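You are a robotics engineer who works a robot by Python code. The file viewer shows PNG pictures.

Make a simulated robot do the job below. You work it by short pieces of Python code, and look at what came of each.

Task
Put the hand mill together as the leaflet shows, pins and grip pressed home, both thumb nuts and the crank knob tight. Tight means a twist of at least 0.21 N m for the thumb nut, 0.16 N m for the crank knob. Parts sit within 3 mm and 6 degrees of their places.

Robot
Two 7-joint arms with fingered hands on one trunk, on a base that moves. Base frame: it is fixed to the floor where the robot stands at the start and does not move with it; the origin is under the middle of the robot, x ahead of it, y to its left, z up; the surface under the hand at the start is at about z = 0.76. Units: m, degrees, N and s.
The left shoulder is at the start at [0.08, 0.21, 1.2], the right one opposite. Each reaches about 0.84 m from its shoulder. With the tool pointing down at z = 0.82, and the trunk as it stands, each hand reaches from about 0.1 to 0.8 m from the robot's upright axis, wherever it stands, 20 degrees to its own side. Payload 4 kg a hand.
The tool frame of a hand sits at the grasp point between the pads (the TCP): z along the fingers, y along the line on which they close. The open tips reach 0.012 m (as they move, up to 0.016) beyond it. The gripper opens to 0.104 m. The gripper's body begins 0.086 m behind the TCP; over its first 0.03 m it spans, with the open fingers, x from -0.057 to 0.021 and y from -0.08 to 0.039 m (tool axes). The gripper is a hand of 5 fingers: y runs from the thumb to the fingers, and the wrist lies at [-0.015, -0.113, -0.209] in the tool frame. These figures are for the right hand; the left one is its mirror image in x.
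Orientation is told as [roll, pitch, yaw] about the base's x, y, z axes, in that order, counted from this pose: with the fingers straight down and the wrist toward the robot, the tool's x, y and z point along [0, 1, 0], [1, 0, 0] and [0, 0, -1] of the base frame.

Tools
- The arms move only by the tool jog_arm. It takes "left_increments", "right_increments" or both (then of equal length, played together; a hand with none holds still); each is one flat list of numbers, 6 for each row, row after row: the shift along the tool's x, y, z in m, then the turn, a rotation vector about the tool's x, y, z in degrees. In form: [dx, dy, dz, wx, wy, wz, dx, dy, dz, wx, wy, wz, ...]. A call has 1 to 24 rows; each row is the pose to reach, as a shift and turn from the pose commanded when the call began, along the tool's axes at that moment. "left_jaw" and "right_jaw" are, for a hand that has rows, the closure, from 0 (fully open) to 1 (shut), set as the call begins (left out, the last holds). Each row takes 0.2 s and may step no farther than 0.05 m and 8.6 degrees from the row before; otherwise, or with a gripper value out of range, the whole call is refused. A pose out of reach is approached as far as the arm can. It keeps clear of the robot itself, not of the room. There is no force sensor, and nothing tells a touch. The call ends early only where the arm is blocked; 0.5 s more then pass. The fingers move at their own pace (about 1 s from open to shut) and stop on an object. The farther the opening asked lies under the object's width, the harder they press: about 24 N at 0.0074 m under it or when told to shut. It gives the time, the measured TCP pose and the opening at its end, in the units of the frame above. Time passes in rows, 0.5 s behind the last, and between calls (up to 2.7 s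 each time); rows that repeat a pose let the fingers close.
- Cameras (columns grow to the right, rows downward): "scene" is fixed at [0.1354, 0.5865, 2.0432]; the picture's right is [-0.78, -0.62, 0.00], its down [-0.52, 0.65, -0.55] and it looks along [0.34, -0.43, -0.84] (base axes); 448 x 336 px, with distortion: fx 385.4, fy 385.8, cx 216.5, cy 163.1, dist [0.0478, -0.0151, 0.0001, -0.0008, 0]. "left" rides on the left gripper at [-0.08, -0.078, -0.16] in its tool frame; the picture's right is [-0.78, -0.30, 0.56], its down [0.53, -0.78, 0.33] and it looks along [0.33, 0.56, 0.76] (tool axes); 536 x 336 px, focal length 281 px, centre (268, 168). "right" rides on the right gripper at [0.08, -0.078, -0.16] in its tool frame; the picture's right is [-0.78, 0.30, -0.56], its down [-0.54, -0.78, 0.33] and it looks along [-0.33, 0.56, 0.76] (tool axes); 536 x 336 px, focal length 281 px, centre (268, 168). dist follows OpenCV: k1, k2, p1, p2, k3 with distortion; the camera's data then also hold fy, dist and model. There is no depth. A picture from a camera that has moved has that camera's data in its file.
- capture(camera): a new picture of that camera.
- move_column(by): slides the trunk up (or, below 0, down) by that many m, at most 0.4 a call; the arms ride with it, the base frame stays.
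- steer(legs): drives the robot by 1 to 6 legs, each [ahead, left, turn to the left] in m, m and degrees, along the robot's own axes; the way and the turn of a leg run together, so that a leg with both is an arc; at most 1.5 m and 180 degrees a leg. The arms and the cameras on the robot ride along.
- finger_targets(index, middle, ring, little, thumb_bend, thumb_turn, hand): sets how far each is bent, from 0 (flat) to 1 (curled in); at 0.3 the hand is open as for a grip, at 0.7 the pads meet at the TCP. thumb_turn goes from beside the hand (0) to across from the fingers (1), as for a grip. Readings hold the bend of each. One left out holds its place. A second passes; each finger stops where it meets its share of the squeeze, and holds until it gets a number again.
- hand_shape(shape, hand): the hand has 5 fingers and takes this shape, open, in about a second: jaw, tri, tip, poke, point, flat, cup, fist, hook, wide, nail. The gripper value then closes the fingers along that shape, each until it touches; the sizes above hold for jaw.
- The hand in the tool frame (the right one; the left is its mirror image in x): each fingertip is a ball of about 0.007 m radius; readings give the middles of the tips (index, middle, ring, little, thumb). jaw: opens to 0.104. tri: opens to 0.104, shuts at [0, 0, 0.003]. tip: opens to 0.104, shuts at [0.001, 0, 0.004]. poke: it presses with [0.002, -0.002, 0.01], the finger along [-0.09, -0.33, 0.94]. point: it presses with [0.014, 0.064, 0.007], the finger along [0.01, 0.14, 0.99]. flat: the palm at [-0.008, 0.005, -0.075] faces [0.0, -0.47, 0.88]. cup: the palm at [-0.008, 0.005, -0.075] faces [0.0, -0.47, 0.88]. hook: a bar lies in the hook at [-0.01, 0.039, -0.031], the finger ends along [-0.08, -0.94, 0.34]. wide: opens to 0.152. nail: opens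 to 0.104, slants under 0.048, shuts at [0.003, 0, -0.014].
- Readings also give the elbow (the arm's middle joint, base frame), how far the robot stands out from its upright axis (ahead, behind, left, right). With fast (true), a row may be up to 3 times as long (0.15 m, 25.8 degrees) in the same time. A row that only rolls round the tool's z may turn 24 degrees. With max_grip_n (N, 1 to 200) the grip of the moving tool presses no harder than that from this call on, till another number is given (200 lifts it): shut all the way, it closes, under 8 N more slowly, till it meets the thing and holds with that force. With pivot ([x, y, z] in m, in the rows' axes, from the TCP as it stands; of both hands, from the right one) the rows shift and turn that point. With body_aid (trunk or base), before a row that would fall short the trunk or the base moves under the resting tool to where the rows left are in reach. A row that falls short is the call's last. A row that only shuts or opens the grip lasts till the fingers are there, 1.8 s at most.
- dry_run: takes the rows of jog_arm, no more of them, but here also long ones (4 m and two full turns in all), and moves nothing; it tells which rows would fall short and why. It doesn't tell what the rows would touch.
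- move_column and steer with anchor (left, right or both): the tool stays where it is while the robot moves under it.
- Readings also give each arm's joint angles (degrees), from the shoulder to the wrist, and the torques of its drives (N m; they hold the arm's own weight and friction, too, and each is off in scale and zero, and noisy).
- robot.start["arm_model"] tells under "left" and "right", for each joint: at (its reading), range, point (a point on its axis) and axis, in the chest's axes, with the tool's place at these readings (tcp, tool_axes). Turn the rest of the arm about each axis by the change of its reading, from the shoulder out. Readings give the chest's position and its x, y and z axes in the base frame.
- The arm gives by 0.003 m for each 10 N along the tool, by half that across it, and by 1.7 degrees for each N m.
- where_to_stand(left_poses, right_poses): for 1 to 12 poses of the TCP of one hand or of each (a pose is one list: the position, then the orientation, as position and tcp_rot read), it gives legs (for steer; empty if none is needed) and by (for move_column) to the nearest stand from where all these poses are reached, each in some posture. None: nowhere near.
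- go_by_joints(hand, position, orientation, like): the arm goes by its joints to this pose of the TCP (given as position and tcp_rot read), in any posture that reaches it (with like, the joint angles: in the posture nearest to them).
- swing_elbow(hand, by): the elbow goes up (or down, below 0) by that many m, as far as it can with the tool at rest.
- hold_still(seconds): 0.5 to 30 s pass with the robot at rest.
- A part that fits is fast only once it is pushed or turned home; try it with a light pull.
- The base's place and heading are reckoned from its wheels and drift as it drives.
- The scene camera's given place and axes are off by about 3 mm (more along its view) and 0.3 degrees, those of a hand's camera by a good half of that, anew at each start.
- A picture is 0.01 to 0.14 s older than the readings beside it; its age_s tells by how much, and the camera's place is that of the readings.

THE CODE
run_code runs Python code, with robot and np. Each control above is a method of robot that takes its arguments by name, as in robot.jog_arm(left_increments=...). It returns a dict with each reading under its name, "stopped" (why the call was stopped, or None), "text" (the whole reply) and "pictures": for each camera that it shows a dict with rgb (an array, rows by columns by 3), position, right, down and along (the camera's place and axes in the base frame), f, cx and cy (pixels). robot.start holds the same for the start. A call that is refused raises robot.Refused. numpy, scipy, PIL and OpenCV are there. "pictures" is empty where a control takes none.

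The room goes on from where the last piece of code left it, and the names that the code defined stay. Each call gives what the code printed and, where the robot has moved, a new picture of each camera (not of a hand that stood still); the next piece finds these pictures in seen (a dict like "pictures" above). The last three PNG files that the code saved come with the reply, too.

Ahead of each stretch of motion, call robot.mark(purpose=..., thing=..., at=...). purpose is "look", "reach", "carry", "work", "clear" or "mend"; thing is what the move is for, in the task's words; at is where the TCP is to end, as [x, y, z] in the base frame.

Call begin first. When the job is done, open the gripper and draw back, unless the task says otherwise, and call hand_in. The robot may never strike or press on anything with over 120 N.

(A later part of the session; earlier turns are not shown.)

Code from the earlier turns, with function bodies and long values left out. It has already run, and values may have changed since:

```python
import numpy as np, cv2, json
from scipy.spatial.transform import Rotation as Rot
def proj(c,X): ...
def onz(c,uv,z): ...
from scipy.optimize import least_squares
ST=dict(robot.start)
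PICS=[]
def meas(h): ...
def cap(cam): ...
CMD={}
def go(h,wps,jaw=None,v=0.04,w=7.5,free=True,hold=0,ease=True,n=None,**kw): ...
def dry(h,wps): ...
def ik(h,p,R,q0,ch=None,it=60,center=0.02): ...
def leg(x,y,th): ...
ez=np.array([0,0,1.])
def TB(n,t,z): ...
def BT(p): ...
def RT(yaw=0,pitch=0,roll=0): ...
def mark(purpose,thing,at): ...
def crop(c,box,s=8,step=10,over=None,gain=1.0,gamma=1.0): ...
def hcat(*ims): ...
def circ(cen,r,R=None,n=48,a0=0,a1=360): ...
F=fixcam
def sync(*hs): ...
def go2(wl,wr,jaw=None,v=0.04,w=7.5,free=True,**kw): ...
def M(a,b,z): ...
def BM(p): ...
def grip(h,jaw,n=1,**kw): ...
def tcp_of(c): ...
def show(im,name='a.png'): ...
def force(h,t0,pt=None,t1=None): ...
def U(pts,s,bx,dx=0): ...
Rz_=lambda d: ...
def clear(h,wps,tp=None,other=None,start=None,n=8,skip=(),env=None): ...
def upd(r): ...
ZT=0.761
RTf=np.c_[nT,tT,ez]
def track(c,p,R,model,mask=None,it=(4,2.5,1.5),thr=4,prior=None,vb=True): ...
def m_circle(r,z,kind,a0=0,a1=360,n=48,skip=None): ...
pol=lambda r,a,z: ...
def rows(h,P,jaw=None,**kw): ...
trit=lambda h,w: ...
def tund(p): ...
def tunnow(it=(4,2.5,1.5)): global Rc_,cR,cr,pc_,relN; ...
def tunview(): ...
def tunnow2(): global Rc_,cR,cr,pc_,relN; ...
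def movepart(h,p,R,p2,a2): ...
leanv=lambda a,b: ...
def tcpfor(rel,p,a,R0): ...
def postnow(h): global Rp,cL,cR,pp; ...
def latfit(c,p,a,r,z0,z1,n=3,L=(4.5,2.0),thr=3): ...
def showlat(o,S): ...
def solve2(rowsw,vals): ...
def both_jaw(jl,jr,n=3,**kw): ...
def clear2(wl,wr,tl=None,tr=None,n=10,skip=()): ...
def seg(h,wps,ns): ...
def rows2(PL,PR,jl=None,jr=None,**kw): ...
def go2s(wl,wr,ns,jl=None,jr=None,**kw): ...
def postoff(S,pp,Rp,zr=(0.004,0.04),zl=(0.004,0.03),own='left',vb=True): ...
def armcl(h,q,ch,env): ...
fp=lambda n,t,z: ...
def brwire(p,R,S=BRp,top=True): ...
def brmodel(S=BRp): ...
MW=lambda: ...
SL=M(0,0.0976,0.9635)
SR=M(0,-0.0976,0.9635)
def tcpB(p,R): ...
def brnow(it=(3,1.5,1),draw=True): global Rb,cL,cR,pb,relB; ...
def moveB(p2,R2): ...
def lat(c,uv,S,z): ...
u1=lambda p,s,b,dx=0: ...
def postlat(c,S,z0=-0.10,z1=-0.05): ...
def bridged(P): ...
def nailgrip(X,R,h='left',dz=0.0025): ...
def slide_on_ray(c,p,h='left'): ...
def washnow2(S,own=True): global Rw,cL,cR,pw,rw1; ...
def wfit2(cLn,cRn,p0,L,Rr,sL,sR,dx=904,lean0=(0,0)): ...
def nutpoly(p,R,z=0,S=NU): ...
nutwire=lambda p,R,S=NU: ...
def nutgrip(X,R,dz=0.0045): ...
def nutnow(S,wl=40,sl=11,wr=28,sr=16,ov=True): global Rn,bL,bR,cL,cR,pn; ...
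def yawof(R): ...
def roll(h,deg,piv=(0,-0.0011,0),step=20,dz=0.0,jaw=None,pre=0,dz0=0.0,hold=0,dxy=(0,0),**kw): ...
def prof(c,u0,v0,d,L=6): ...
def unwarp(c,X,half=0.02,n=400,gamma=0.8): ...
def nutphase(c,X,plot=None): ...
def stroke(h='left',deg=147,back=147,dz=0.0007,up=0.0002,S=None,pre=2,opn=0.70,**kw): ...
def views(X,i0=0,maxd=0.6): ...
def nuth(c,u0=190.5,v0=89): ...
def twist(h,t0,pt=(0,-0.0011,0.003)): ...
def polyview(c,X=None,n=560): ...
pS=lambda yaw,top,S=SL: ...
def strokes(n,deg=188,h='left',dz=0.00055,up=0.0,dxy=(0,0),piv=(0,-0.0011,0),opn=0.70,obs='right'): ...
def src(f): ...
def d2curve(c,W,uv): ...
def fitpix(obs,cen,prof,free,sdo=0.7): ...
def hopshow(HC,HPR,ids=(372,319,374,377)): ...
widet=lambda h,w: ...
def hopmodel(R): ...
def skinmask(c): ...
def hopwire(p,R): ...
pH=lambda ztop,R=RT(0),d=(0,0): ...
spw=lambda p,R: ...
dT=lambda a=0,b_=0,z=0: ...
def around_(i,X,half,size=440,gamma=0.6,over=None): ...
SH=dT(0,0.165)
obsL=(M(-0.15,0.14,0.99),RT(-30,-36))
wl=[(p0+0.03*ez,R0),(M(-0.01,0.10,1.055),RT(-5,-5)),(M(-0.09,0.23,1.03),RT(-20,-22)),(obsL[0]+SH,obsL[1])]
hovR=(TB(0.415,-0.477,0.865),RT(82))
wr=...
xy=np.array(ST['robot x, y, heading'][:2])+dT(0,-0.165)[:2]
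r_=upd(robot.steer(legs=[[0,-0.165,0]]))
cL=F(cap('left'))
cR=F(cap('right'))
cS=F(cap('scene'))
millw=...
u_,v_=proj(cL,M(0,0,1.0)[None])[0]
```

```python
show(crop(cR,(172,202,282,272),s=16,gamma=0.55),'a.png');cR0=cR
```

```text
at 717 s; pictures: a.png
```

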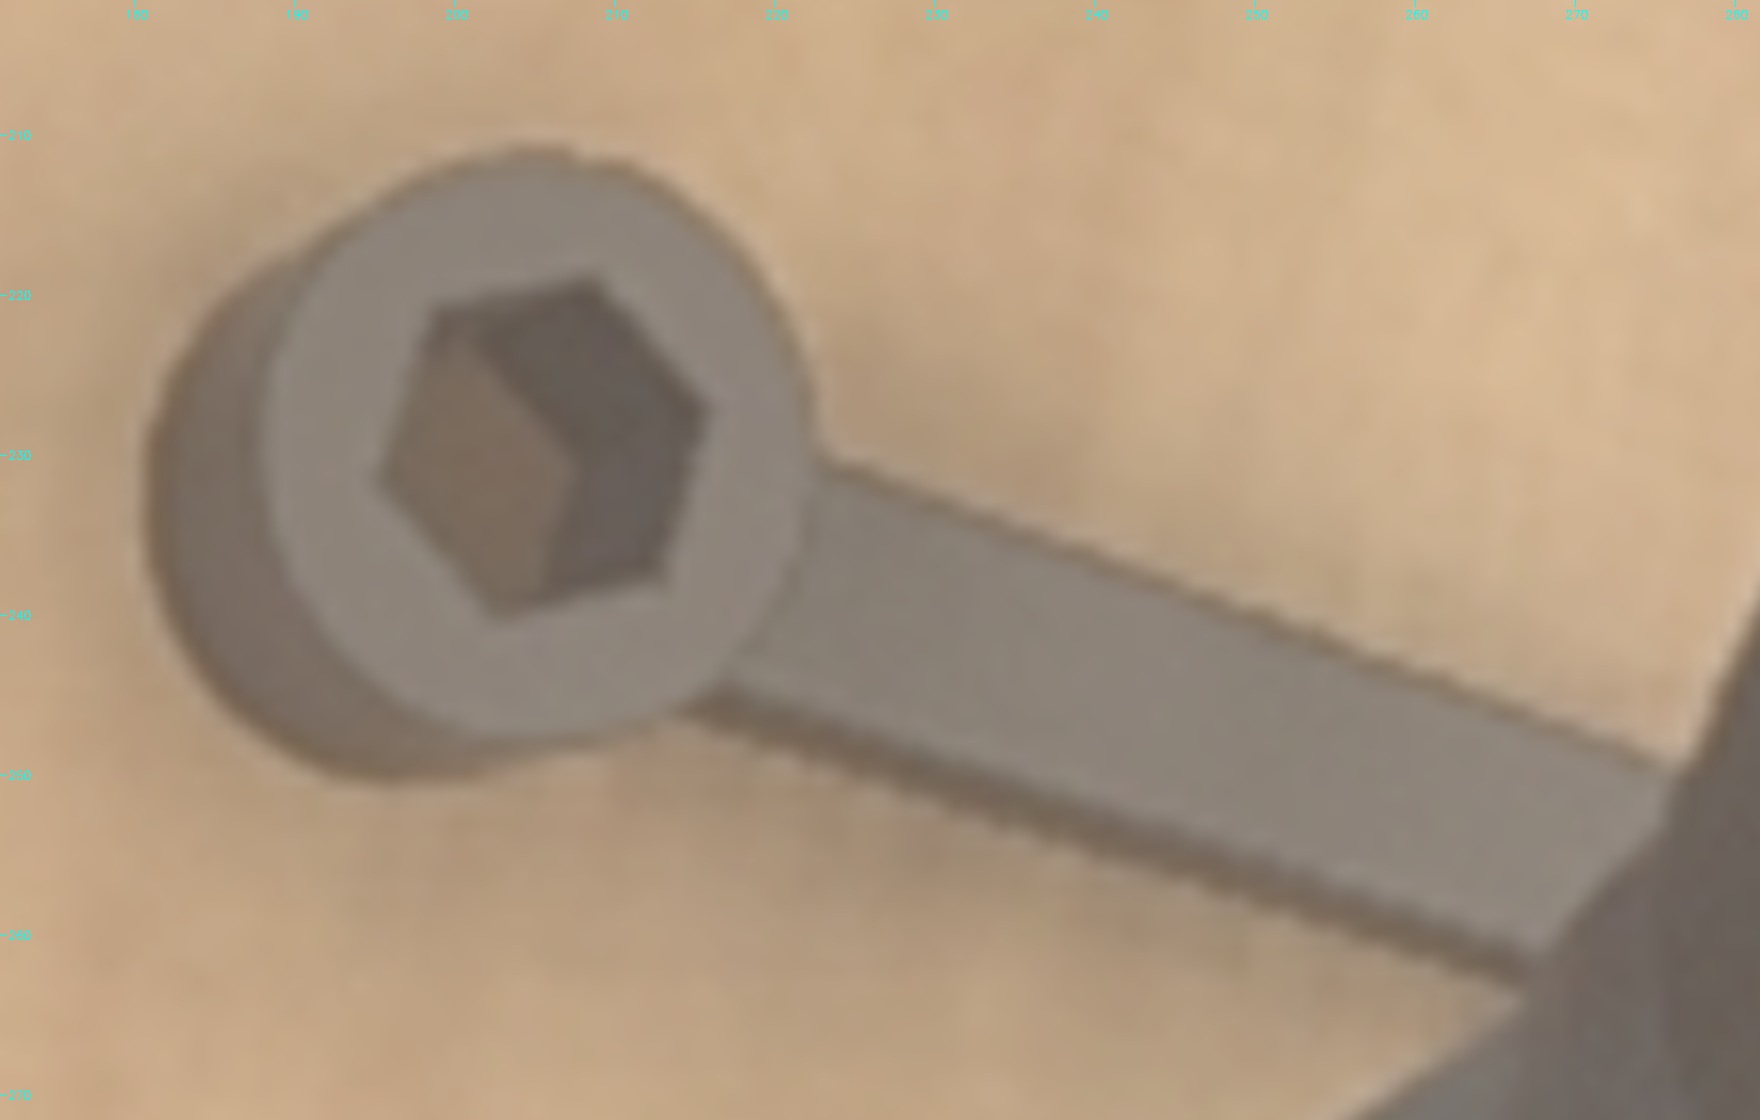

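```python
bx=(172,202,282,272)
hexT=U([(432,314),(598,276),(712,410),(665,582),(497,622),(376,478)],16,bx)
hexB=U([(470,332),(582,462),(540,612)],16,bx)
topC=U([(540,148),(650,175),(750,260),(812,400),(262,420),(285,570),(360,690),(500,745),(640,725),(330,240),(430,170)],16,bx)
botC=U([(143,490),(175,370),(240,285),(165,630),(250,738),(380,785)],16,bx)
armU=U([(850,462),(1250,612),(1650,760)],16,bx);armL=U([(730,682),(1130,818),(1530,948)],16,bx);armB=U([(700,722),(1100,860),(1500,990)],16,bx)
def crmk(x):
    hd=np.radians(x[2]);Rc=RTf@Rz_(x[2])@Rot.from_euler('y',x[3],degrees=True).as_matrix();return TB(x[0]*1e-3,x[1]*1e-3,ZT+x[10]*1e-3),Rc
def crres(x,c=cR0):
    p,R=crmk(x);Rh,H,rc,hw,zt,zb=x[4:10]*1e-3;W=lambda X:p+np.asarray(X,float)@R.T
    V=lambda z:W([[rc*np.cos(np.radians(a)),rc*np.sin(np.radians(a)),z] for a in (150,90,30,-30,-90,-150)])
    r=[(proj(c,V(H))-hexT).ravel(),(proj(c,V(0))[[1,2]]-hexB[:2]).ravel()*0.7]
    r+=[d2curve(c,circ(W([0,0,H]),Rh,R,n=90),topC),d2curve(c,circ(p,Rh,R,n=90),botC)]
    ln=lambda y,z:W([[0.005,y,z],[0.12,y,z]])
    r+=[d2curve(c,ln(hw,zt),armU),d2curve(c,ln(-hw,zt),armL),d2curve(c,ln(-hw,zb),armB)]
    return np.concatenate(r+[[(x[10]-Rh*1000*np.sin(np.radians(max(x[3],0))))/0.3,x[3]/6]])/0.3
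s_=least_squares(crres,[409,-477,4,0,17,20,10,7,15,8,0]);print(s_.x.round(2));print(np.sqrt(np.diag(np.linalg.inv(s_.jac.T@s_.jac))).round(2));print((s_.fun*0.3).round(1))
```

```text
[ 405.31 -475.55    0.69    0.18   16.71   19.23   10.18    7.21   11.49
   -0.54    0.05]
[0.19 0.13 0.26 0.62 0.1  0.58 0.11 0.12 0.91 1.26 0.2 ]
[-0.  -0.5  0.  -0.1 -0.1 -0.1 -0.1 -0.1 -0.1 -0.1  0.   0.2  0.   0.2
 -0.2  0.1 -0.2 -0.2  0.1  0.1  0.3  0.2 -0.5  0.2  0.4 -0.2 -0.1  0.1
  0.1  0.1 -0.2 -0.3  0.1  0.2 -0.  -0.1 -0.1 -0.1  0.2  0.1 -0.2  0.
 -0.   0. ]
at 717 s; pictures: none, as the robot has not moved
```

```python
CKp,CKR=crmk(s_.x*[1,1,1,0,1,1,1,1,1,1,0]);CKh=s_.x[2]
def ckgrip(p,R,x=0.036,zc=0.0118): 
    Rg_=R@RTf.T@RT(90);return p+R@np.array([x,0,zc])-Rg_@np.array([0,0,0]),Rg_
pg,Rg=ckgrip(CKp,CKR);print(BT(pg),yawof(Rg),ST['right_joint angles'],ST['chest position'])
print(dry('right',[(pg+0.05*ez,Rg),(pg+0.02*ez,Rg),(pg,Rg)])['text'][:600])
for z_ in (0.09,0.05,0.02,0): r_=ik('right',pg+z_*ez,Rg,ST['right_joint angles']);print(z_,np.round(r_[0]),round(r_[1],2))
for z_ in (1.07,1.023): r_=ik('right',M(0,-0.036,z_),RT(0.65),[-28,94,-78,33,49,-83,63]);print(z_,np.round(r_[0]),round(r_[1],2))
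clear('left',[(CMD['left'][0]-0.06*ez,CMD['left'][1])],tp=trit('left',0.1))
```

```text
[ 0.4413 -0.4751  0.7728] 90.687879013611 [76.8, 68.5, -74.3, 41.8, 97.2, -101.4, -116.8] [0.053585946836606314, 0.036398854107131985, 1.2106]
every row is in reach
right fingertips at the last pose, as now bent (base frame): [[0.257, -0.553, 0.769], [0.275, -0.554, 0.77], [0.269, -0.619, 0.829], [0.279, -0.623, 0.836], [0.228, -0.657, 0.772]]
every row is in reach
right fingertips at the last pose, as now bent (base frame): [[0.257, -0.553, 0.769], [0.275, -0.554, 0.77], [0.269, -0.619, 0.829], [0.279, -0.623, 0.836], [0.228, -0.657, 0.772]]
0.09 [  67.   75.  -89.   31.  111. -100. -127.] 0.0
0.05 [  64.   71.  -85.   24.  105.  -99. -132.] 0.01
0.02 [  60.   68.  -80.   16.  100.  -98. -137.] 0.02
0 [  55.   67.  -74.    7.   94.  -97. -141.] 0.05
1.07 [-18.  92. -76.  47.  49. -84.  62.] 0.0
1.023 [-17.  87. -79.  48.  47. -80.  65.] 0.0
left {}
at 717 s; pictures: scene
```

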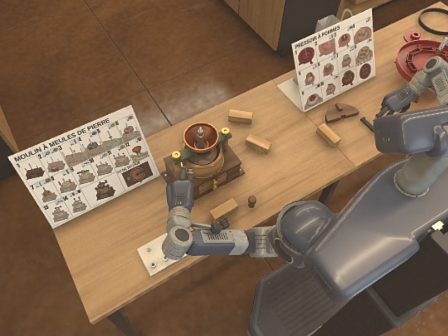

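```python
mark('reach','crank',pg)
go('right',[(pg+0.055*ez,Rg,0.025),(pg+0.025*ez,Rg,0.015)],jaw=0.68,hold=1)
print(ST['right_joint angles'],ST['chest position'],np.array(ST['right_fingertips'])[[0,1,4]].tolist())
CKS=dict(Rh=0.0167,H=0.0195,rc=0.0102,hw=0.0072,zt=0.0118,L=0.112)
def ckwire(p,R,S=CKS):
    W=lambda X:p+np.asarray(X,float)@R.T
    hx=lambda z:W([[S['rc']*np.cos(np.radians(a)),S['rc']*np.sin(np.radians(a)),z] for a in range(30,391,60)])
    return [circ(W([0,0,S['H']]),S['Rh'],R),circ(p,S['Rh'],R),hx(S['H']),(hx(0),(255,255,0)),W([[0.015,S['hw'],S['zt']],[S['L'],S['hw'],S['zt']],[S['L'],-S['hw'],S['zt']],[0.015,-S['hw'],S['zt']]]),W([[0.015,-S['hw'],0],[S['L'],-S['hw'],0]])]
cR=F(cap('right'));cR1=cR
show(hcat(around_(cR,CKp+0.02*CKR[:,0]+0.01*ez,0.04,over=ckwire(CKp,CKR)),around_(cR,CKp+0.02*CKR[:,0]+0.01*ez,0.04)),'a.png')
```

```text
right T [ 0.4406 -0.472   0.798 ] w 0.0314 err mm [-0.7  3.2  0.2] deg [-0.   0.1 -0.2] t 718.9
[61.5, 66.9, -74.4, 19.2, 94.3, -99.3, -134.7] [0.054184200594388394, 0.03739989978106481, 1.212] [[0.0092, 0.0233, 0.0044], [-0.009, 0.0223, 0.0043], [-0.0002, -0.0253, 0.0026]]
pic 419 right
at 719 s; pictures: scene, right, a.png
```

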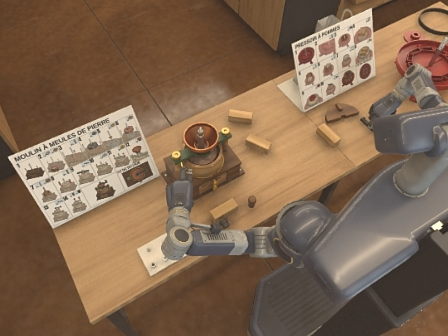

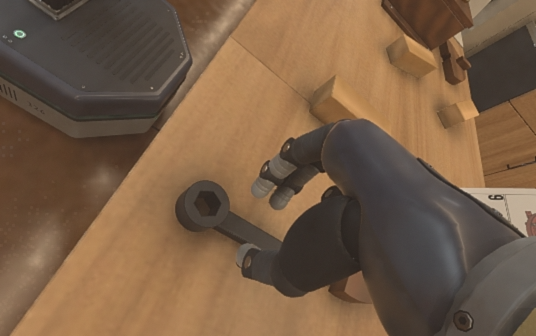

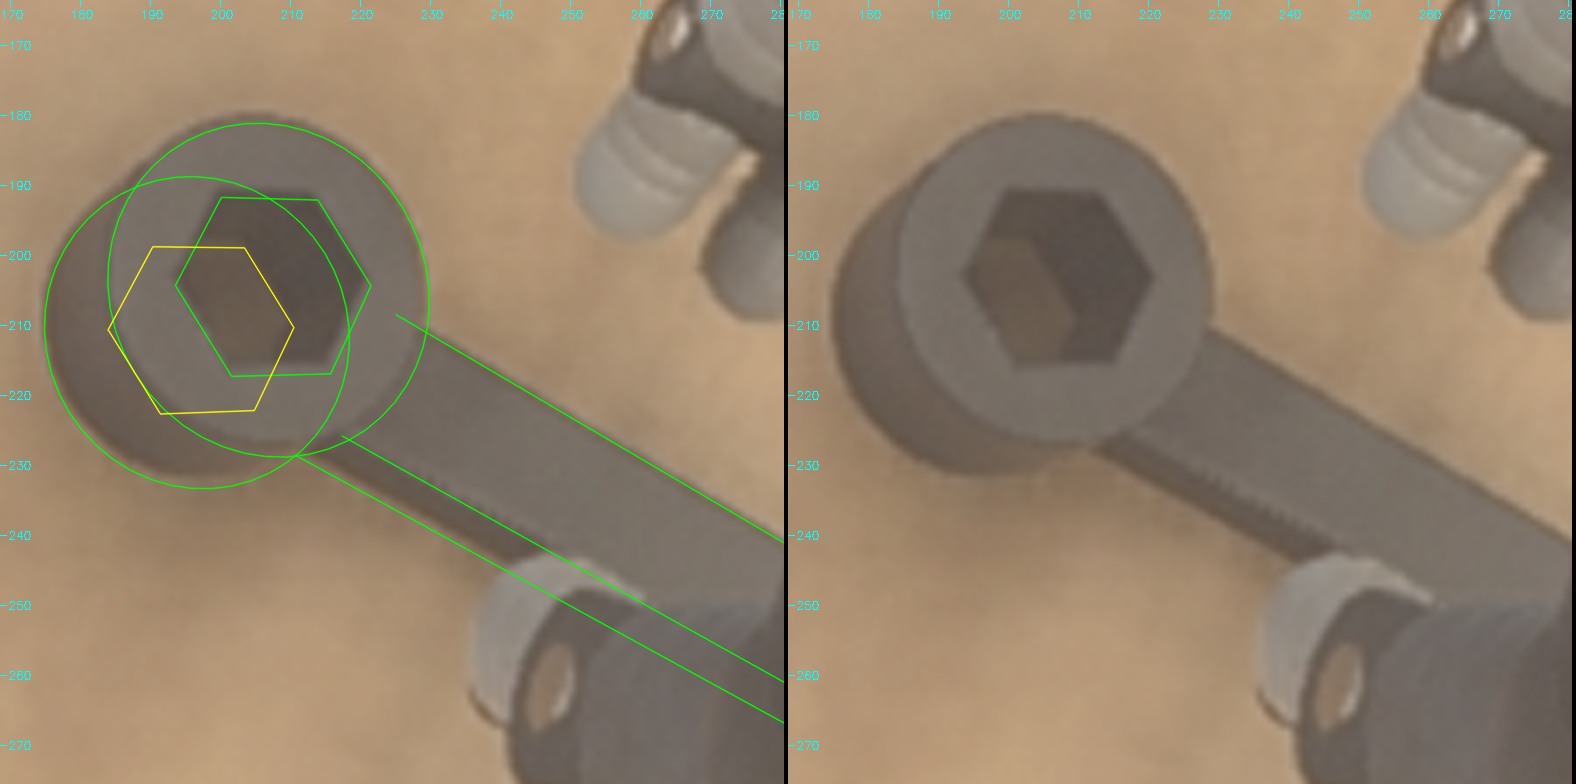

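```python
def ckmodel(S=CKS):
    m=m_circle(S['Rh'],S['H'],'step',n=48,skip=lambda a:abs((a+np.pi)%(2*np.pi)-np.pi)<0.7)
    m+=m_circle(S['Rh'],0,'step',a0=125,a1=255,n=16)
    for a in range(30,390,60):
        A=np.array([np.cos(np.radians(a)),np.sin(np.radians(a)),0])*S['rc'];B=np.array([np.cos(np.radians(a+60)),np.sin(np.radians(a+60)),0])*S['rc']
        for u in (0.2,0.4,0.6,0.8): m.append((A+u*(B-A)+S['H']*ez,(B-A)/np.linalg.norm(B-A),'step'))
        if a in (30,330):
            for u in (0.3,0.5,0.7): m.append((A+u*(B-A),(B-A)/np.linalg.norm(B-A),'step'))
    for x in np.arange(0.02,0.056,0.003): m.append((np.array([x,S['hw'],S['zt']]),np.array([1.,0,0]),'step'))
    for x in np.arange(0.019,0.031,0.003): m+= [(np.array([x,-S['hw'],S['zt']]),np.array([1.,0,0]),'step'),(np.array([x,-S['hw'],0]),np.array([1.,0,0]),'step')]
    return m
flat=lambda q,Q:np.r_[(q[2]-ZT)/0.001,Q[:2,2]/0.005]
for c in (cR0,cR1): CKp2,CKR2=track(c,CKp,CKR,ckmodel(),it=(2.5,1.5,1.2),prior=flat)
for c in (cR0,cR1): track(c,CKp,CKR,ckmodel(),it=(2.5,1.5,1.2))
show(around_(cR1,CKp+0.02*CKR[:,0]+0.01*ez,0.04,over=ckwire(CKp2,CKR2)),'a.png')
```

```text
n 102 med 0.18 sd [0.23 0.14 0.58 0.28 0.31 0.18] | T [ 0.4052 -0.4756  0.7609] lean [0.5 0.4] heading 1.0
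n 98 med 0.18 sd [0.14 0.17 0.4  0.28 0.28 0.18] | T [ 0.4048 -0.4742  0.7594] lean [0.5 0.5] heading 0.5
n 102 med 0.18 sd [0.29 0.19 0.72 0.4  0.3  0.18] | T [ 0.4053 -0.4756  0.7607] lean [0.7 0.7] heading 1.1
n 97 med 0.16 sd [0.15 0.19 0.42 0.33 0.27 0.18] | T [ 0.4048 -0.4741  0.7592] lean [0.6 0.7] heading 0.6
at 719 s; pictures: a.png
```

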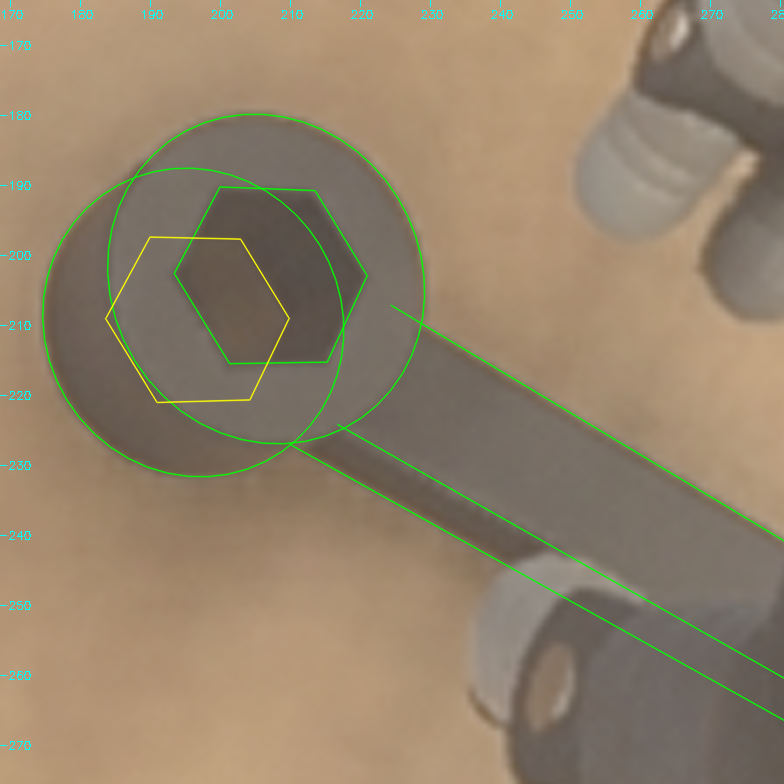

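```python
cmdL,cmdR=CMD['left'],CMD['right']
r_=upd(robot.move_column(by=-0.023));print(r_['stopped'],ST['chest position'],BT(meas('right')[0]),BT(meas('left')[0]),ST['right_joint angles'])
sync();print(BT(CMD['right'][0]),BT(CMD['left'][0]))
```

```text
None [0.053082456941417874, 0.038397978396775605, 1.19] [ 0.4407 -0.4715  0.777 ] [0.4773 0.3765 0.9682] [61.6, 67.1, -76.1, 19.0, 95.9, -98.9, -134.8]
[ 0.4407 -0.4715  0.777 ] [0.4773 0.3765 0.9682]
at 720 s; pictures: scene, right, left
```

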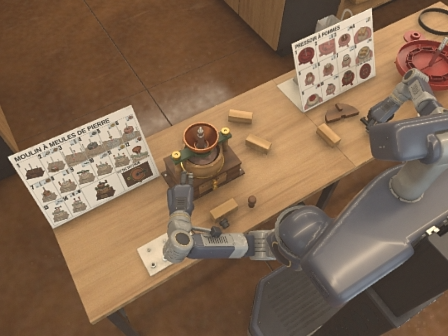

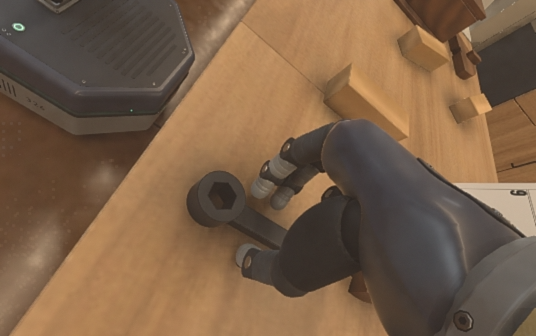

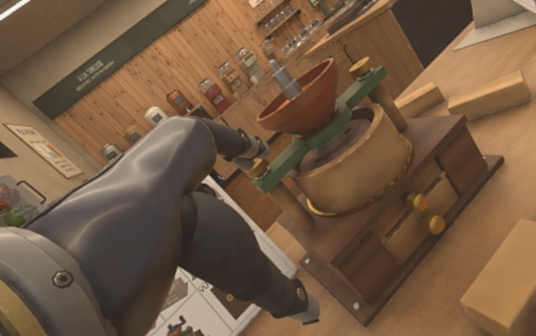

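```python
cR=F(cap('right'));pt,Rt=tcp_of(cR);pk,Rk=track(cR,CKp2,CKR2,ckmodel(),it=(3,1.5,1.2));g_=Rk.T@(pt-pk);print('TCP in crank frame',(g_*1000).round(1),BT(pt))
p0,R0=CMD['right'];sh=Rk@np.array([0,-g_[1],0.0118-g_[2]]);print(BT(sh))
if np.linalg.norm(sh)<0.008:
    rows('right',[(p0+sh*0.6,R0),(p0+sh,R0)])
    T0r=np.array(ST['right_joint torques'])
    cR=F(cap('right'));pt,Rt=tcp_of(cR);pk,Rk=track(cR,pk,Rk,ckmodel(),it=(3,1.5,1.2));g_=Rk.T@(pt-pk);print('TCP in crank frame',(g_*1000).round(1),ST['right_joint angles'],np.array(ST['right_fingertips'])[[0,1,4]].tolist())
```

```text
pic 420 right
n 99 med 0.16 sd [0.14 0.18 0.34 0.3  0.24 0.17] | T [ 0.406  -0.4739  0.76  ] lean [0.8 0.7] heading 0.7
TCP in crank frame [34.6  1.3 17.4] [ 0.4408 -0.4721  0.7769]
[-0.0001 -0.0013 -0.0056]
right T [ 0.4408 -0.4736  0.7734] w 0.0314 err [ 0.1 -0.8  2. ] stopped None t 720.5
pic 421 right
n 97 med 0.16 sd [0.14 0.18 0.33 0.3  0.23 0.18] | T [ 0.4052 -0.474   0.7602] lean [0.7 0.6] heading 0.5
TCP in crank frame [35.5  0.5 12.9] [60.4, 67.1, -75.8, 16.7, 95.8, -98.7, -136.2] [[0.0092, 0.0233, 0.0044], [-0.009, 0.0223, 0.0043], [0.0006, -0.0237, 0.0037]]
at 721 s; pictures: scene, right
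```

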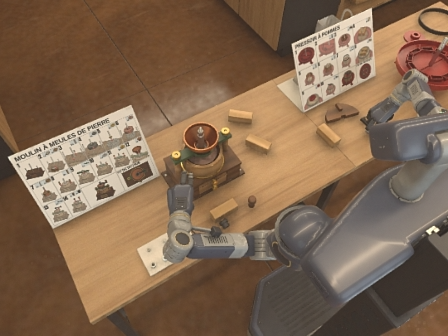

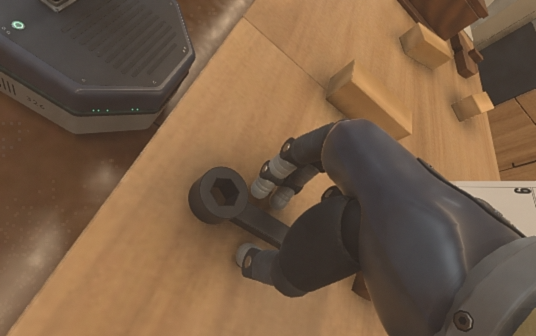

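```python
grip('right',1,2,max_grip_n=16)
cR=F(cap('right'));pt,Rt=tcp_of(cR);pk,Rk=track(cR,pk,Rk,ckmodel(),it=(3,1.5,1.2));g_=Rk.T@(pt-pk);print('TCP in crank frame',(g_*1000).round(1),force('right',T0r))
show(crop(cR,(180,150,310,280),s=7,over=ckwire(pk,Rk),gamma=0.6),'a.png')
```

```text
right grip w 0.0107 bend [0.65, 0.66, 0.95, 0.96, 0.66, 1.0] err [-0.1 -1.3  2.5] t 721.5
[[ 0.0091  0.0132  0.004 ]
 [-0.0088  0.0128  0.0036]
 [-0.0248 -0.0077 -0.0542]
 [-0.0358 -0.0088 -0.0625]
 [-0.0003 -0.0167  0.0042]]
pic 422 right
n 87 med 0.18 sd [0.15 0.21 0.38 0.33 0.25 0.26] | T [ 0.4054 -0.477   0.7607] lean [0.6 0.5] heading 6.3
TCP in crank frame [35.2 -0.9 13.4] (array([ 0.3,  1.1, -0.4]), array([-0.4,  0.2, -0.2, -0.2,  0. , -0. , -0. ]))
at 721 s; pictures: scene, right, a.png
```

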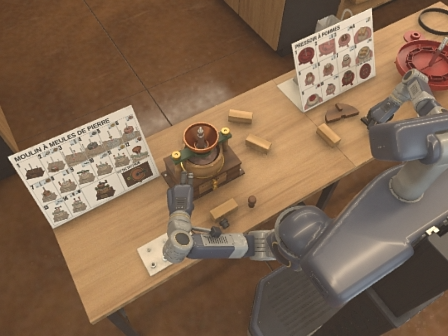

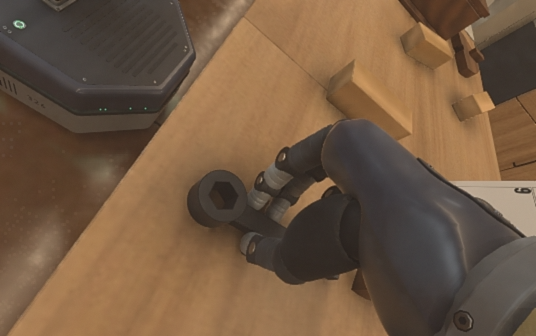

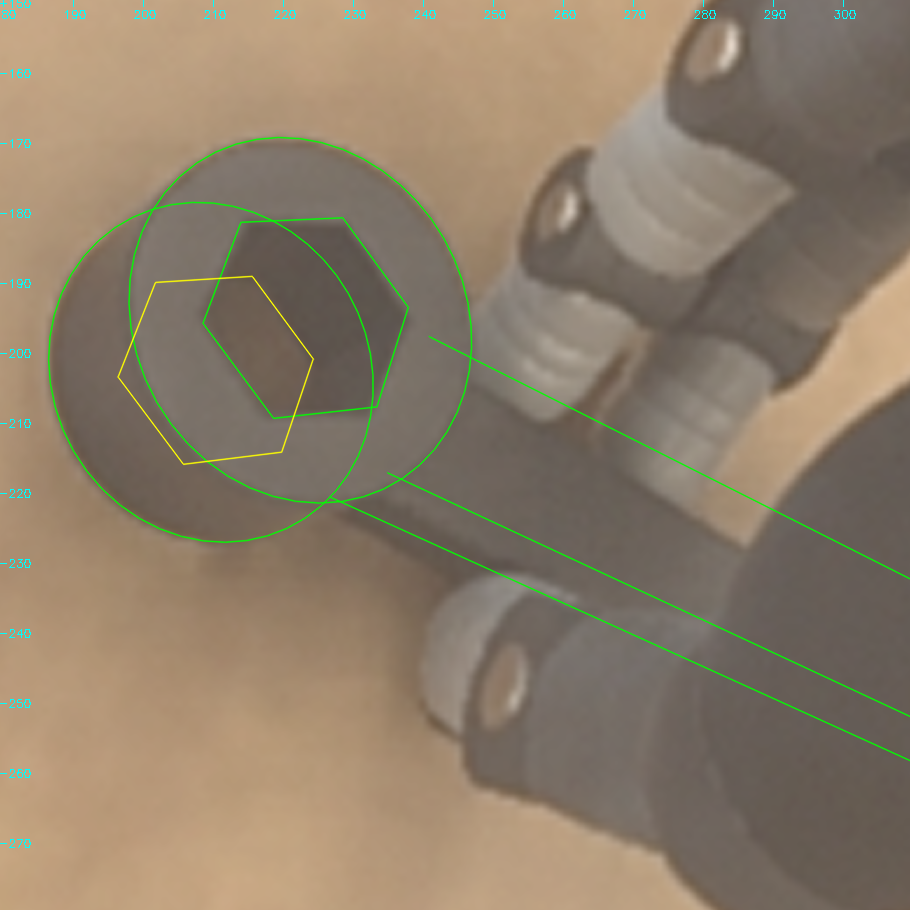

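```python
def ckmodel2(S=CKS,arm=True):
    m=m_circle(S['Rh'],S['H'],'step',n=48,skip=lambda a:abs((a+np.pi)%(2*np.pi)-np.pi)<0.8)
    m+=m_circle(S['Rh'],0,'step',a0=125,a1=275,n=20)
    for a in range(30,390,60):
        A=np.array([np.cos(np.radians(a)),np.sin(np.radians(a)),0])*S['rc'];B=np.array([np.cos(np.radians(a+60)),np.sin(np.radians(a+60)),0])*S['rc']
        for u in (0.15,0.3,0.45,0.55,0.7,0.85): m.append((A+u*(B-A)+S['H']*ez,(B-A)/np.linalg.norm(B-A),'step'))
        if a in (30,330):
            for u in (0.3,0.5,0.7): m.append((A+u*(B-A),(B-A)/np.linalg.norm(B-A),'step'))
    if arm:
        for x in np.arange(0.0495,0.0535,0.001): m.append((np.array([x,S['hw'],S['zt']]),np.array([1.,0,0]),'step'))
        for x in np.arange(0.018,0.027,0.002): m+= [(np.array([x,-S['hw'],0]),np.array([1.,0,0]),'step')]
    return m
pk,Rk=track(cR,pk,Rz_(-5.8)@Rk,ckmodel2(),it=(2,1.5,1.2));relK0=(Rt.T@(pk-pt),Rt.T@Rk);print(relK0[0]*1000,relK0[1].round(3))
im0=crop(cR,(180,150,310,280),s=7,over=ckwire(pk,Rk),gamma=0.6)
mark('carry','crank',M(0,-0.036,1.024))
r_=upd(robot.move_column(by=0.023));sync()
cR=F(cap('right'));pt,Rt=tcp_of(cR);pk,Rk=track(cR,pt+Rt@relK0[0],Rt@relK0[1],ckmodel2(),it=(3,2,1.2));relK=(Rt.T@(pk-pt),Rt.T@Rk);print(relK[0]*1000,relK[1].round(3),force('right',T0r),np.array(ST['right_fingertips'])[[0,1,4]].tolist(),ST['chest position'])
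show(hcat(im0,crop(cR,(180,150,310,280),s=7,over=ckwire(pk,Rk),gamma=0.6)),'a.png')
```

```text
n 100 med 0.17 sd [0.12 0.15 0.31 0.27 0.23 0.18] | T [ 0.4055 -0.4771  0.7607] lean [0.6 0.6] heading 1.1
[35.2521 -2.7619 13.0675] [[-1.     0.008 -0.008]
 [ 0.008  1.     0.008]
 [ 0.009  0.008 -1.   ]]
pic 423 right
n 98 med 0.18 sd [0.13 0.14 0.31 0.27 0.24 0.19] | T [ 0.4045 -0.4764  0.7799] lean [0.2 1.9] heading 3.4
[35.2421 -3.9214 13.8305] [[-0.999  0.048 -0.001]
 [ 0.048  0.998  0.035]
 [ 0.002  0.035 -0.999]] (array([-0.3, -0.1,  6.3]), array([-0.7,  0.4, -0.7, -0.9,  0.1, -0. , -0.1])) [[0.0094, 0.0109, 0.0041], [-0.0083, 0.012, 0.0046], [0.0006, -0.0142, 0.0029]] [0.05438454935544423, 0.03720024915135533, 1.2103]
at 722 s; pictures: scene, right, left, a.png
```

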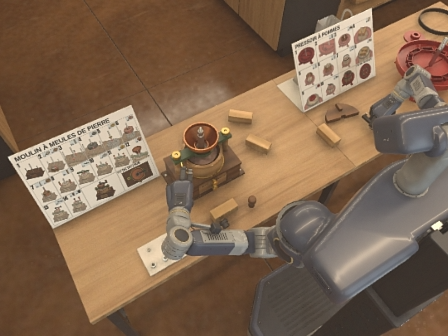

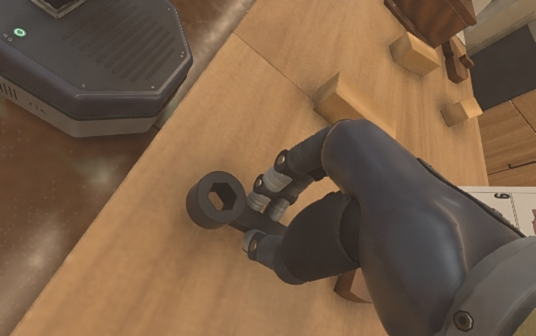

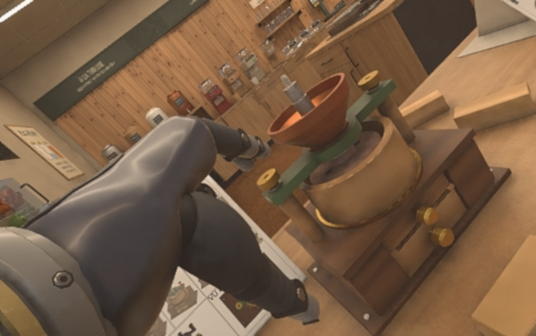

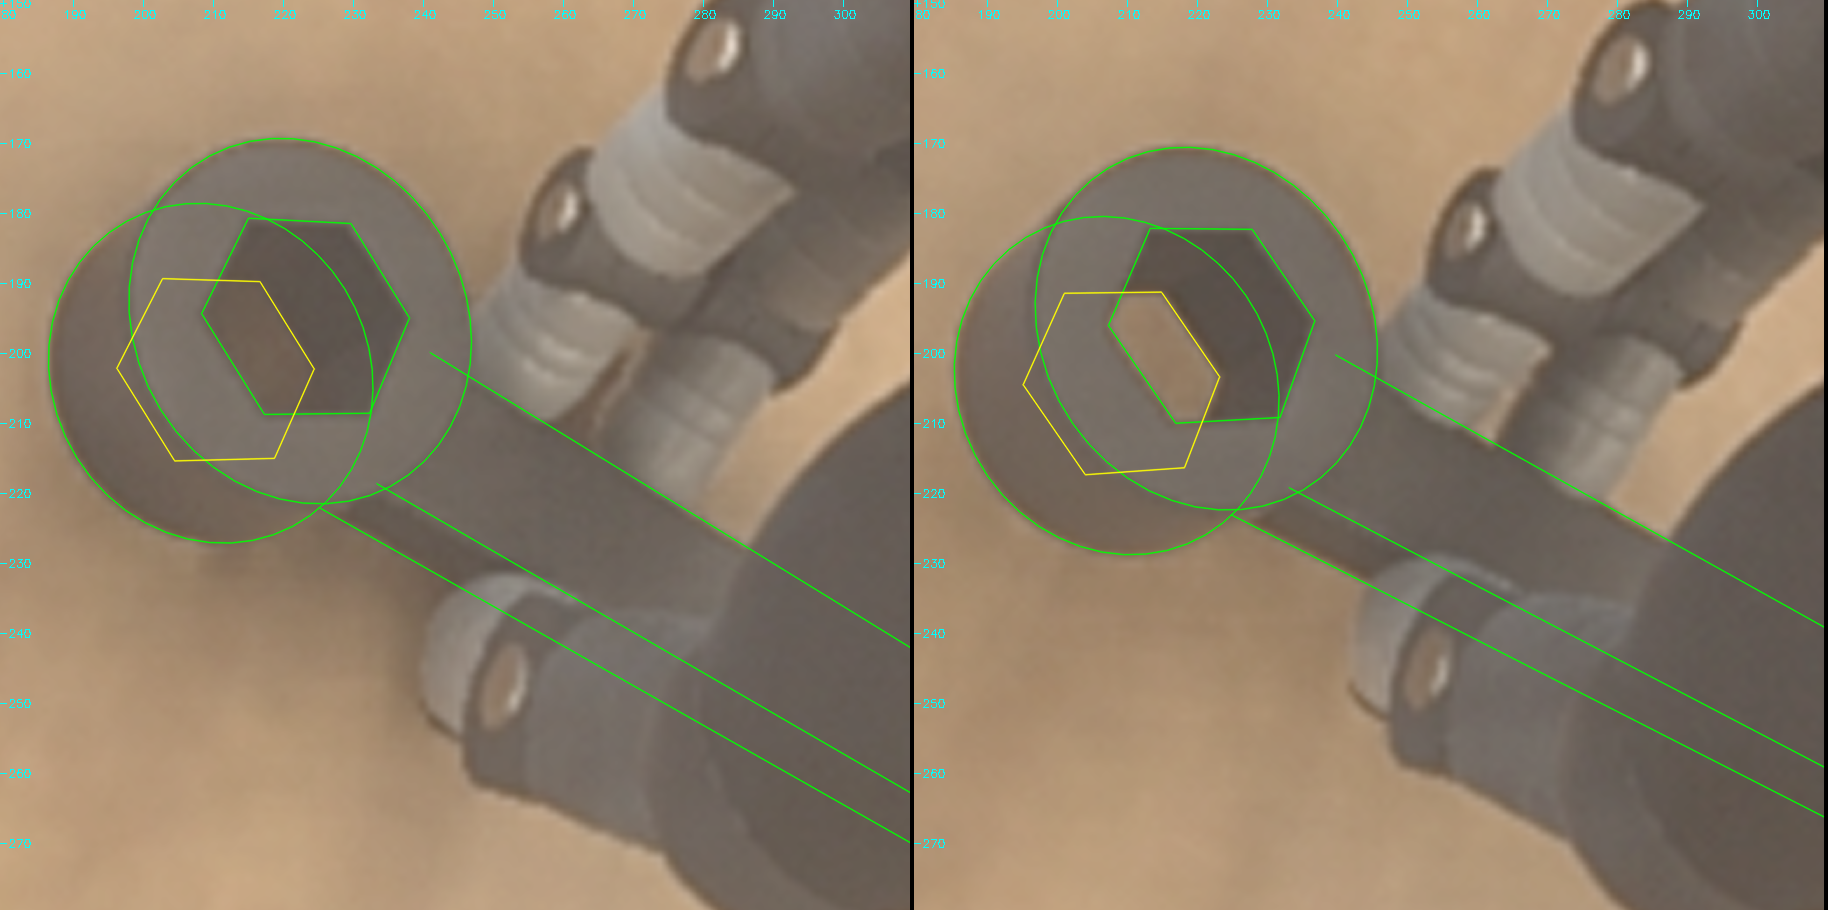

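```python
c=PICS[379];show(crop(c,(375,150,465,240),s=11,gamma=0.8),'a.png')
def ckpose(X,hd=-89.35,rel=None,bias=(0.6,0.6)):
    """TCP pose that puts the hub's bottom centre at X, level, arm heading hd (T frame)"""
    rel=rel or relK;Rk_=RTf@Rz_(hd);Rb=Rot.from_rotvec(np.radians([-bias[1],bias[0],0])).as_matrix()
    R=Rk_@Rb@rel[1].T;return X-R@rel[0],R
P1=ckpose(M(0.0,-0.034,1.060));print(BT(P1[0]),yawof(P1[1]),P1[1][:,2])
wr=[(TB(0.45,-0.44,0.86),RT(84)),(TB(0.51,-0.18,1.02),RT(48)),(M(-0.02,-0.16,1.075),RT(12)),P1]
clear('right',wr+[ckpose(M(0,0,1.058)),ckpose(M(0,0,1.011))],tp=trit('right',0.011))
print(dry('right',wr+[ckpose(M(0,0,1.058)),ckpose(M(0,0,1.011))])['text'][:300])
```

```text
[0.6314 0.1712 1.0736] -2.125580517472733 [ 0.0261 -0.0007 -0.9997]
right {'hopper': (12, np.float64(6.0), 51), 'sleeve': (14, np.float64(5.88), 19), 'crank': (15, np.float64(0.12), 51), 'spindle': (19, np.float64(5.5), 19), 'table': (30, np.float64(0.12), 19)}
every row is in reach
right fingertips at the last pose, as now bent (base frame): [[0.677, -0.031, 1.018], [0.672, -0.048, 1.018], [0.646, -0.055, 1.083], [0.641, -0.066, 1.089], [0.651, -0.03, 1.018]]
every row is in reach
right fingertips at the last pose, as now bent (base frame): [[0.677, -0.031, 1.018], [0.672, -0.048, 1.018], [0.646, -0.055, 1.083], [0.641, -0.066, 1.089], [0.651, -0.03, 1.018]]
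at 722 s; pictures: scene, a.png
```

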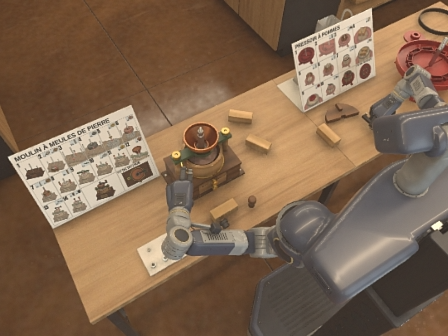

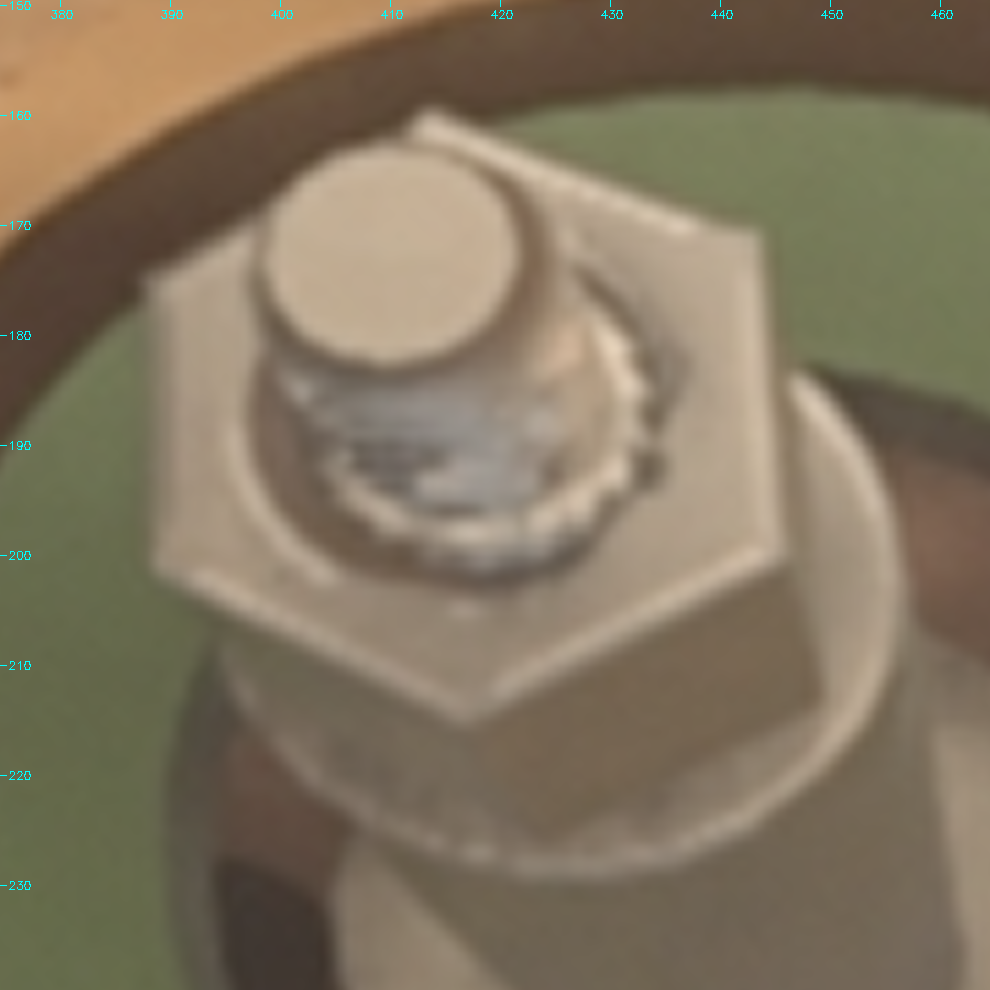

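```python
bx=(375,150,465,240)
hp=U([(425,105),(762,228),(790,555),(468,728),(150,575),(143,272)],11,bx)
def hexfit2(c,pts,z=1.031,cen=None):
    cen=M(0,0,z) if cen is None else cen
    def f(x,sg):
        V=np.array([cen+dT(x[0]*1e-3,x[1]*1e-3)+RTf@pol(x[3]*1e-3,x[2]+sg*60*k,0) for k in range(len(pts))]);return (proj(c,V)-pts).ravel()
    best=min([least_squares(f,[0,0,60*j,9.6],args=(sg,)) for j in range(6) for sg in (-1,1)],key=lambda s:s.cost);print(best.x.round(2),'flat normal',((best.x[2]-30)%60-120).round(1),best.fun.round(1));return best.x
hexfit2(c,hp)
print('spindle top',BM(np.ravel(onz(c,u1((392,255),11,bx),1.045))))
go('right',[wr[0]+(0.03,),wr[1]+(0.04,),wr[2]+(0.035,),wr[3]+(0.02,)],hold=1)
cR=F(cap('right'));cL=F(cap('left'));pt,Rt=tcp_of(cR);pk,Rk=track(cR,pt+Rt@relK[0],Rt@relK[1],ckmodel2(),it=(3,2,1.2));relK2=(Rt.T@(pk-pt),Rt.T@Rk);print(relK2[0]*1000,relK2[1].round(3),ST['right_joint angles'])
def hexw(z,a=-89.35,rc=0.0096,d=(0,0)): return np.array([M(d[0],d[1],z)+RTf@pol(rc,a+30+60*k,0) for k in range(7)])
spw=lambda d=(0,0),a=-89.35:[(hexw(1.031,a,d=d),(255,0,0)),(circ(M(d[0],d[1],1.045),0.0035),(255,0,0)),(circ(M(d[0],d[1],1.011),0.0112),(255,0,0))]
show(crop(cR,(130,130,270,250),s=8,over=ckwire(pk,Rk)+spw(),gamma=0.7),'a.png')
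```

```text
[  1.23   3.02 181.36  -9.53] flat normal -88.6 [ 0.2 -0.  -0.1 -0.1  0.3 -0.  -0.3  0.   0.  -0.2 -0.1  0.3]
spindle top [0.001  0.0023 1.045 ]
right T [0.6317 0.1715 1.0702] w 0.0089 err mm [ 0.3  0.3 -3.4] deg [-0.1 -0.1 -0.1] t 729.5
pic 424 right
pic 425 left
n 100 med 0.17 sd [0.15 0.14 0.3  0.23 0.29 0.19] | T [0.6297 0.2065 1.0581] lean [-0.6 -2.3] heading -90.0
[34.3034 -3.7493 13.2067] [[-0.999  0.036 -0.033]
 [ 0.035  0.999  0.019]
 [ 0.034  0.018 -0.999]] [-10.0, 93.7, -80.9, 57.3, 52.4, -84.8, 68.3]
at 729 s; pictures: scene, right, a.png
```

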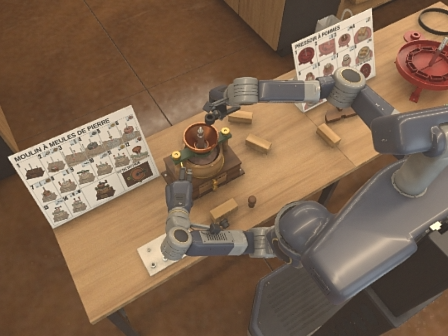

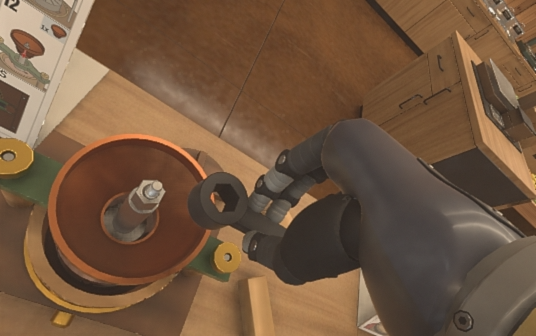

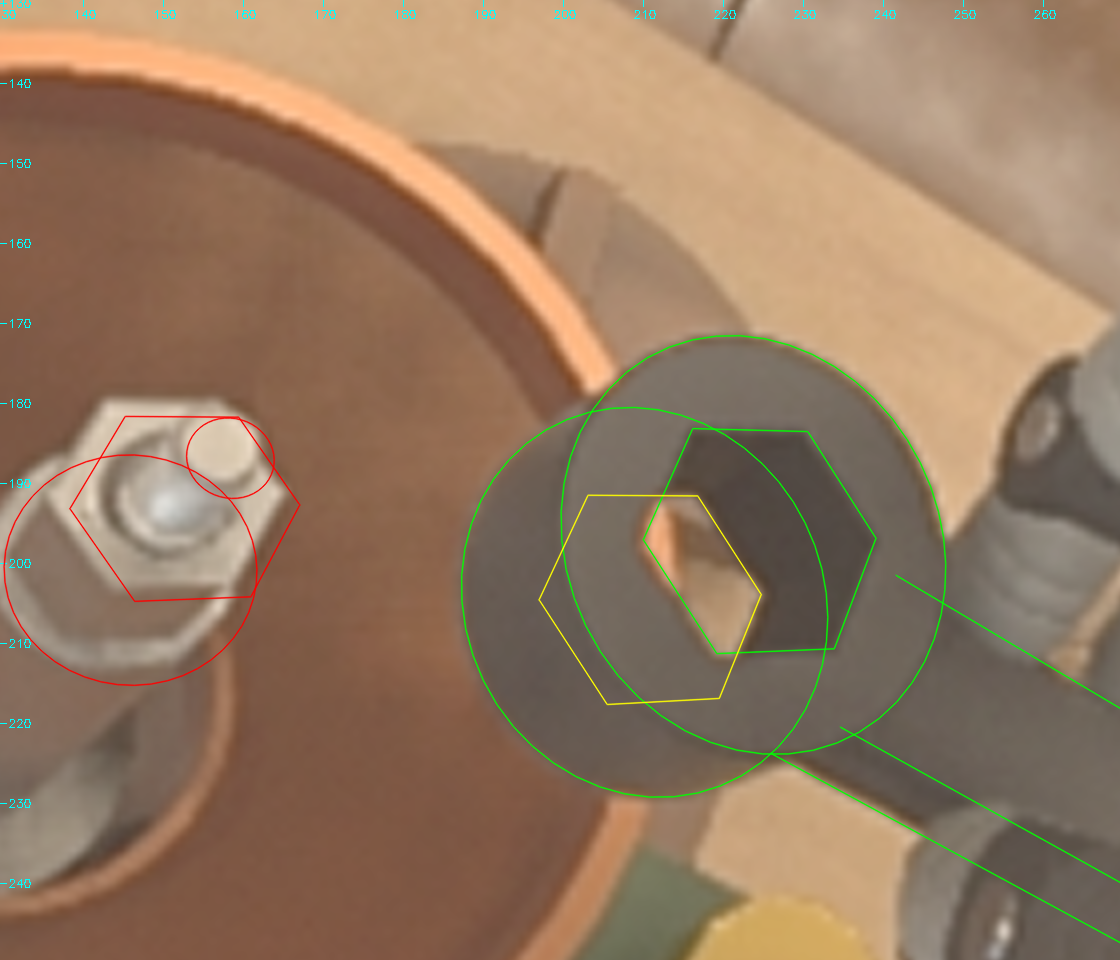

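```python
bx=(128,172,176,220);bl=(270,35,330,110)
show(hcat(crop(cR,bx,s=18,gamma=0.8),crop(cL,bl,s=12,gamma=0.8)),'a.png')
show(crop(cL,bl,s=12,gamma=0.8,over=ckwire(pk,Rk)+spw()),'b.png')
```

```text
at 729 s; pictures: a.png, b.png
```

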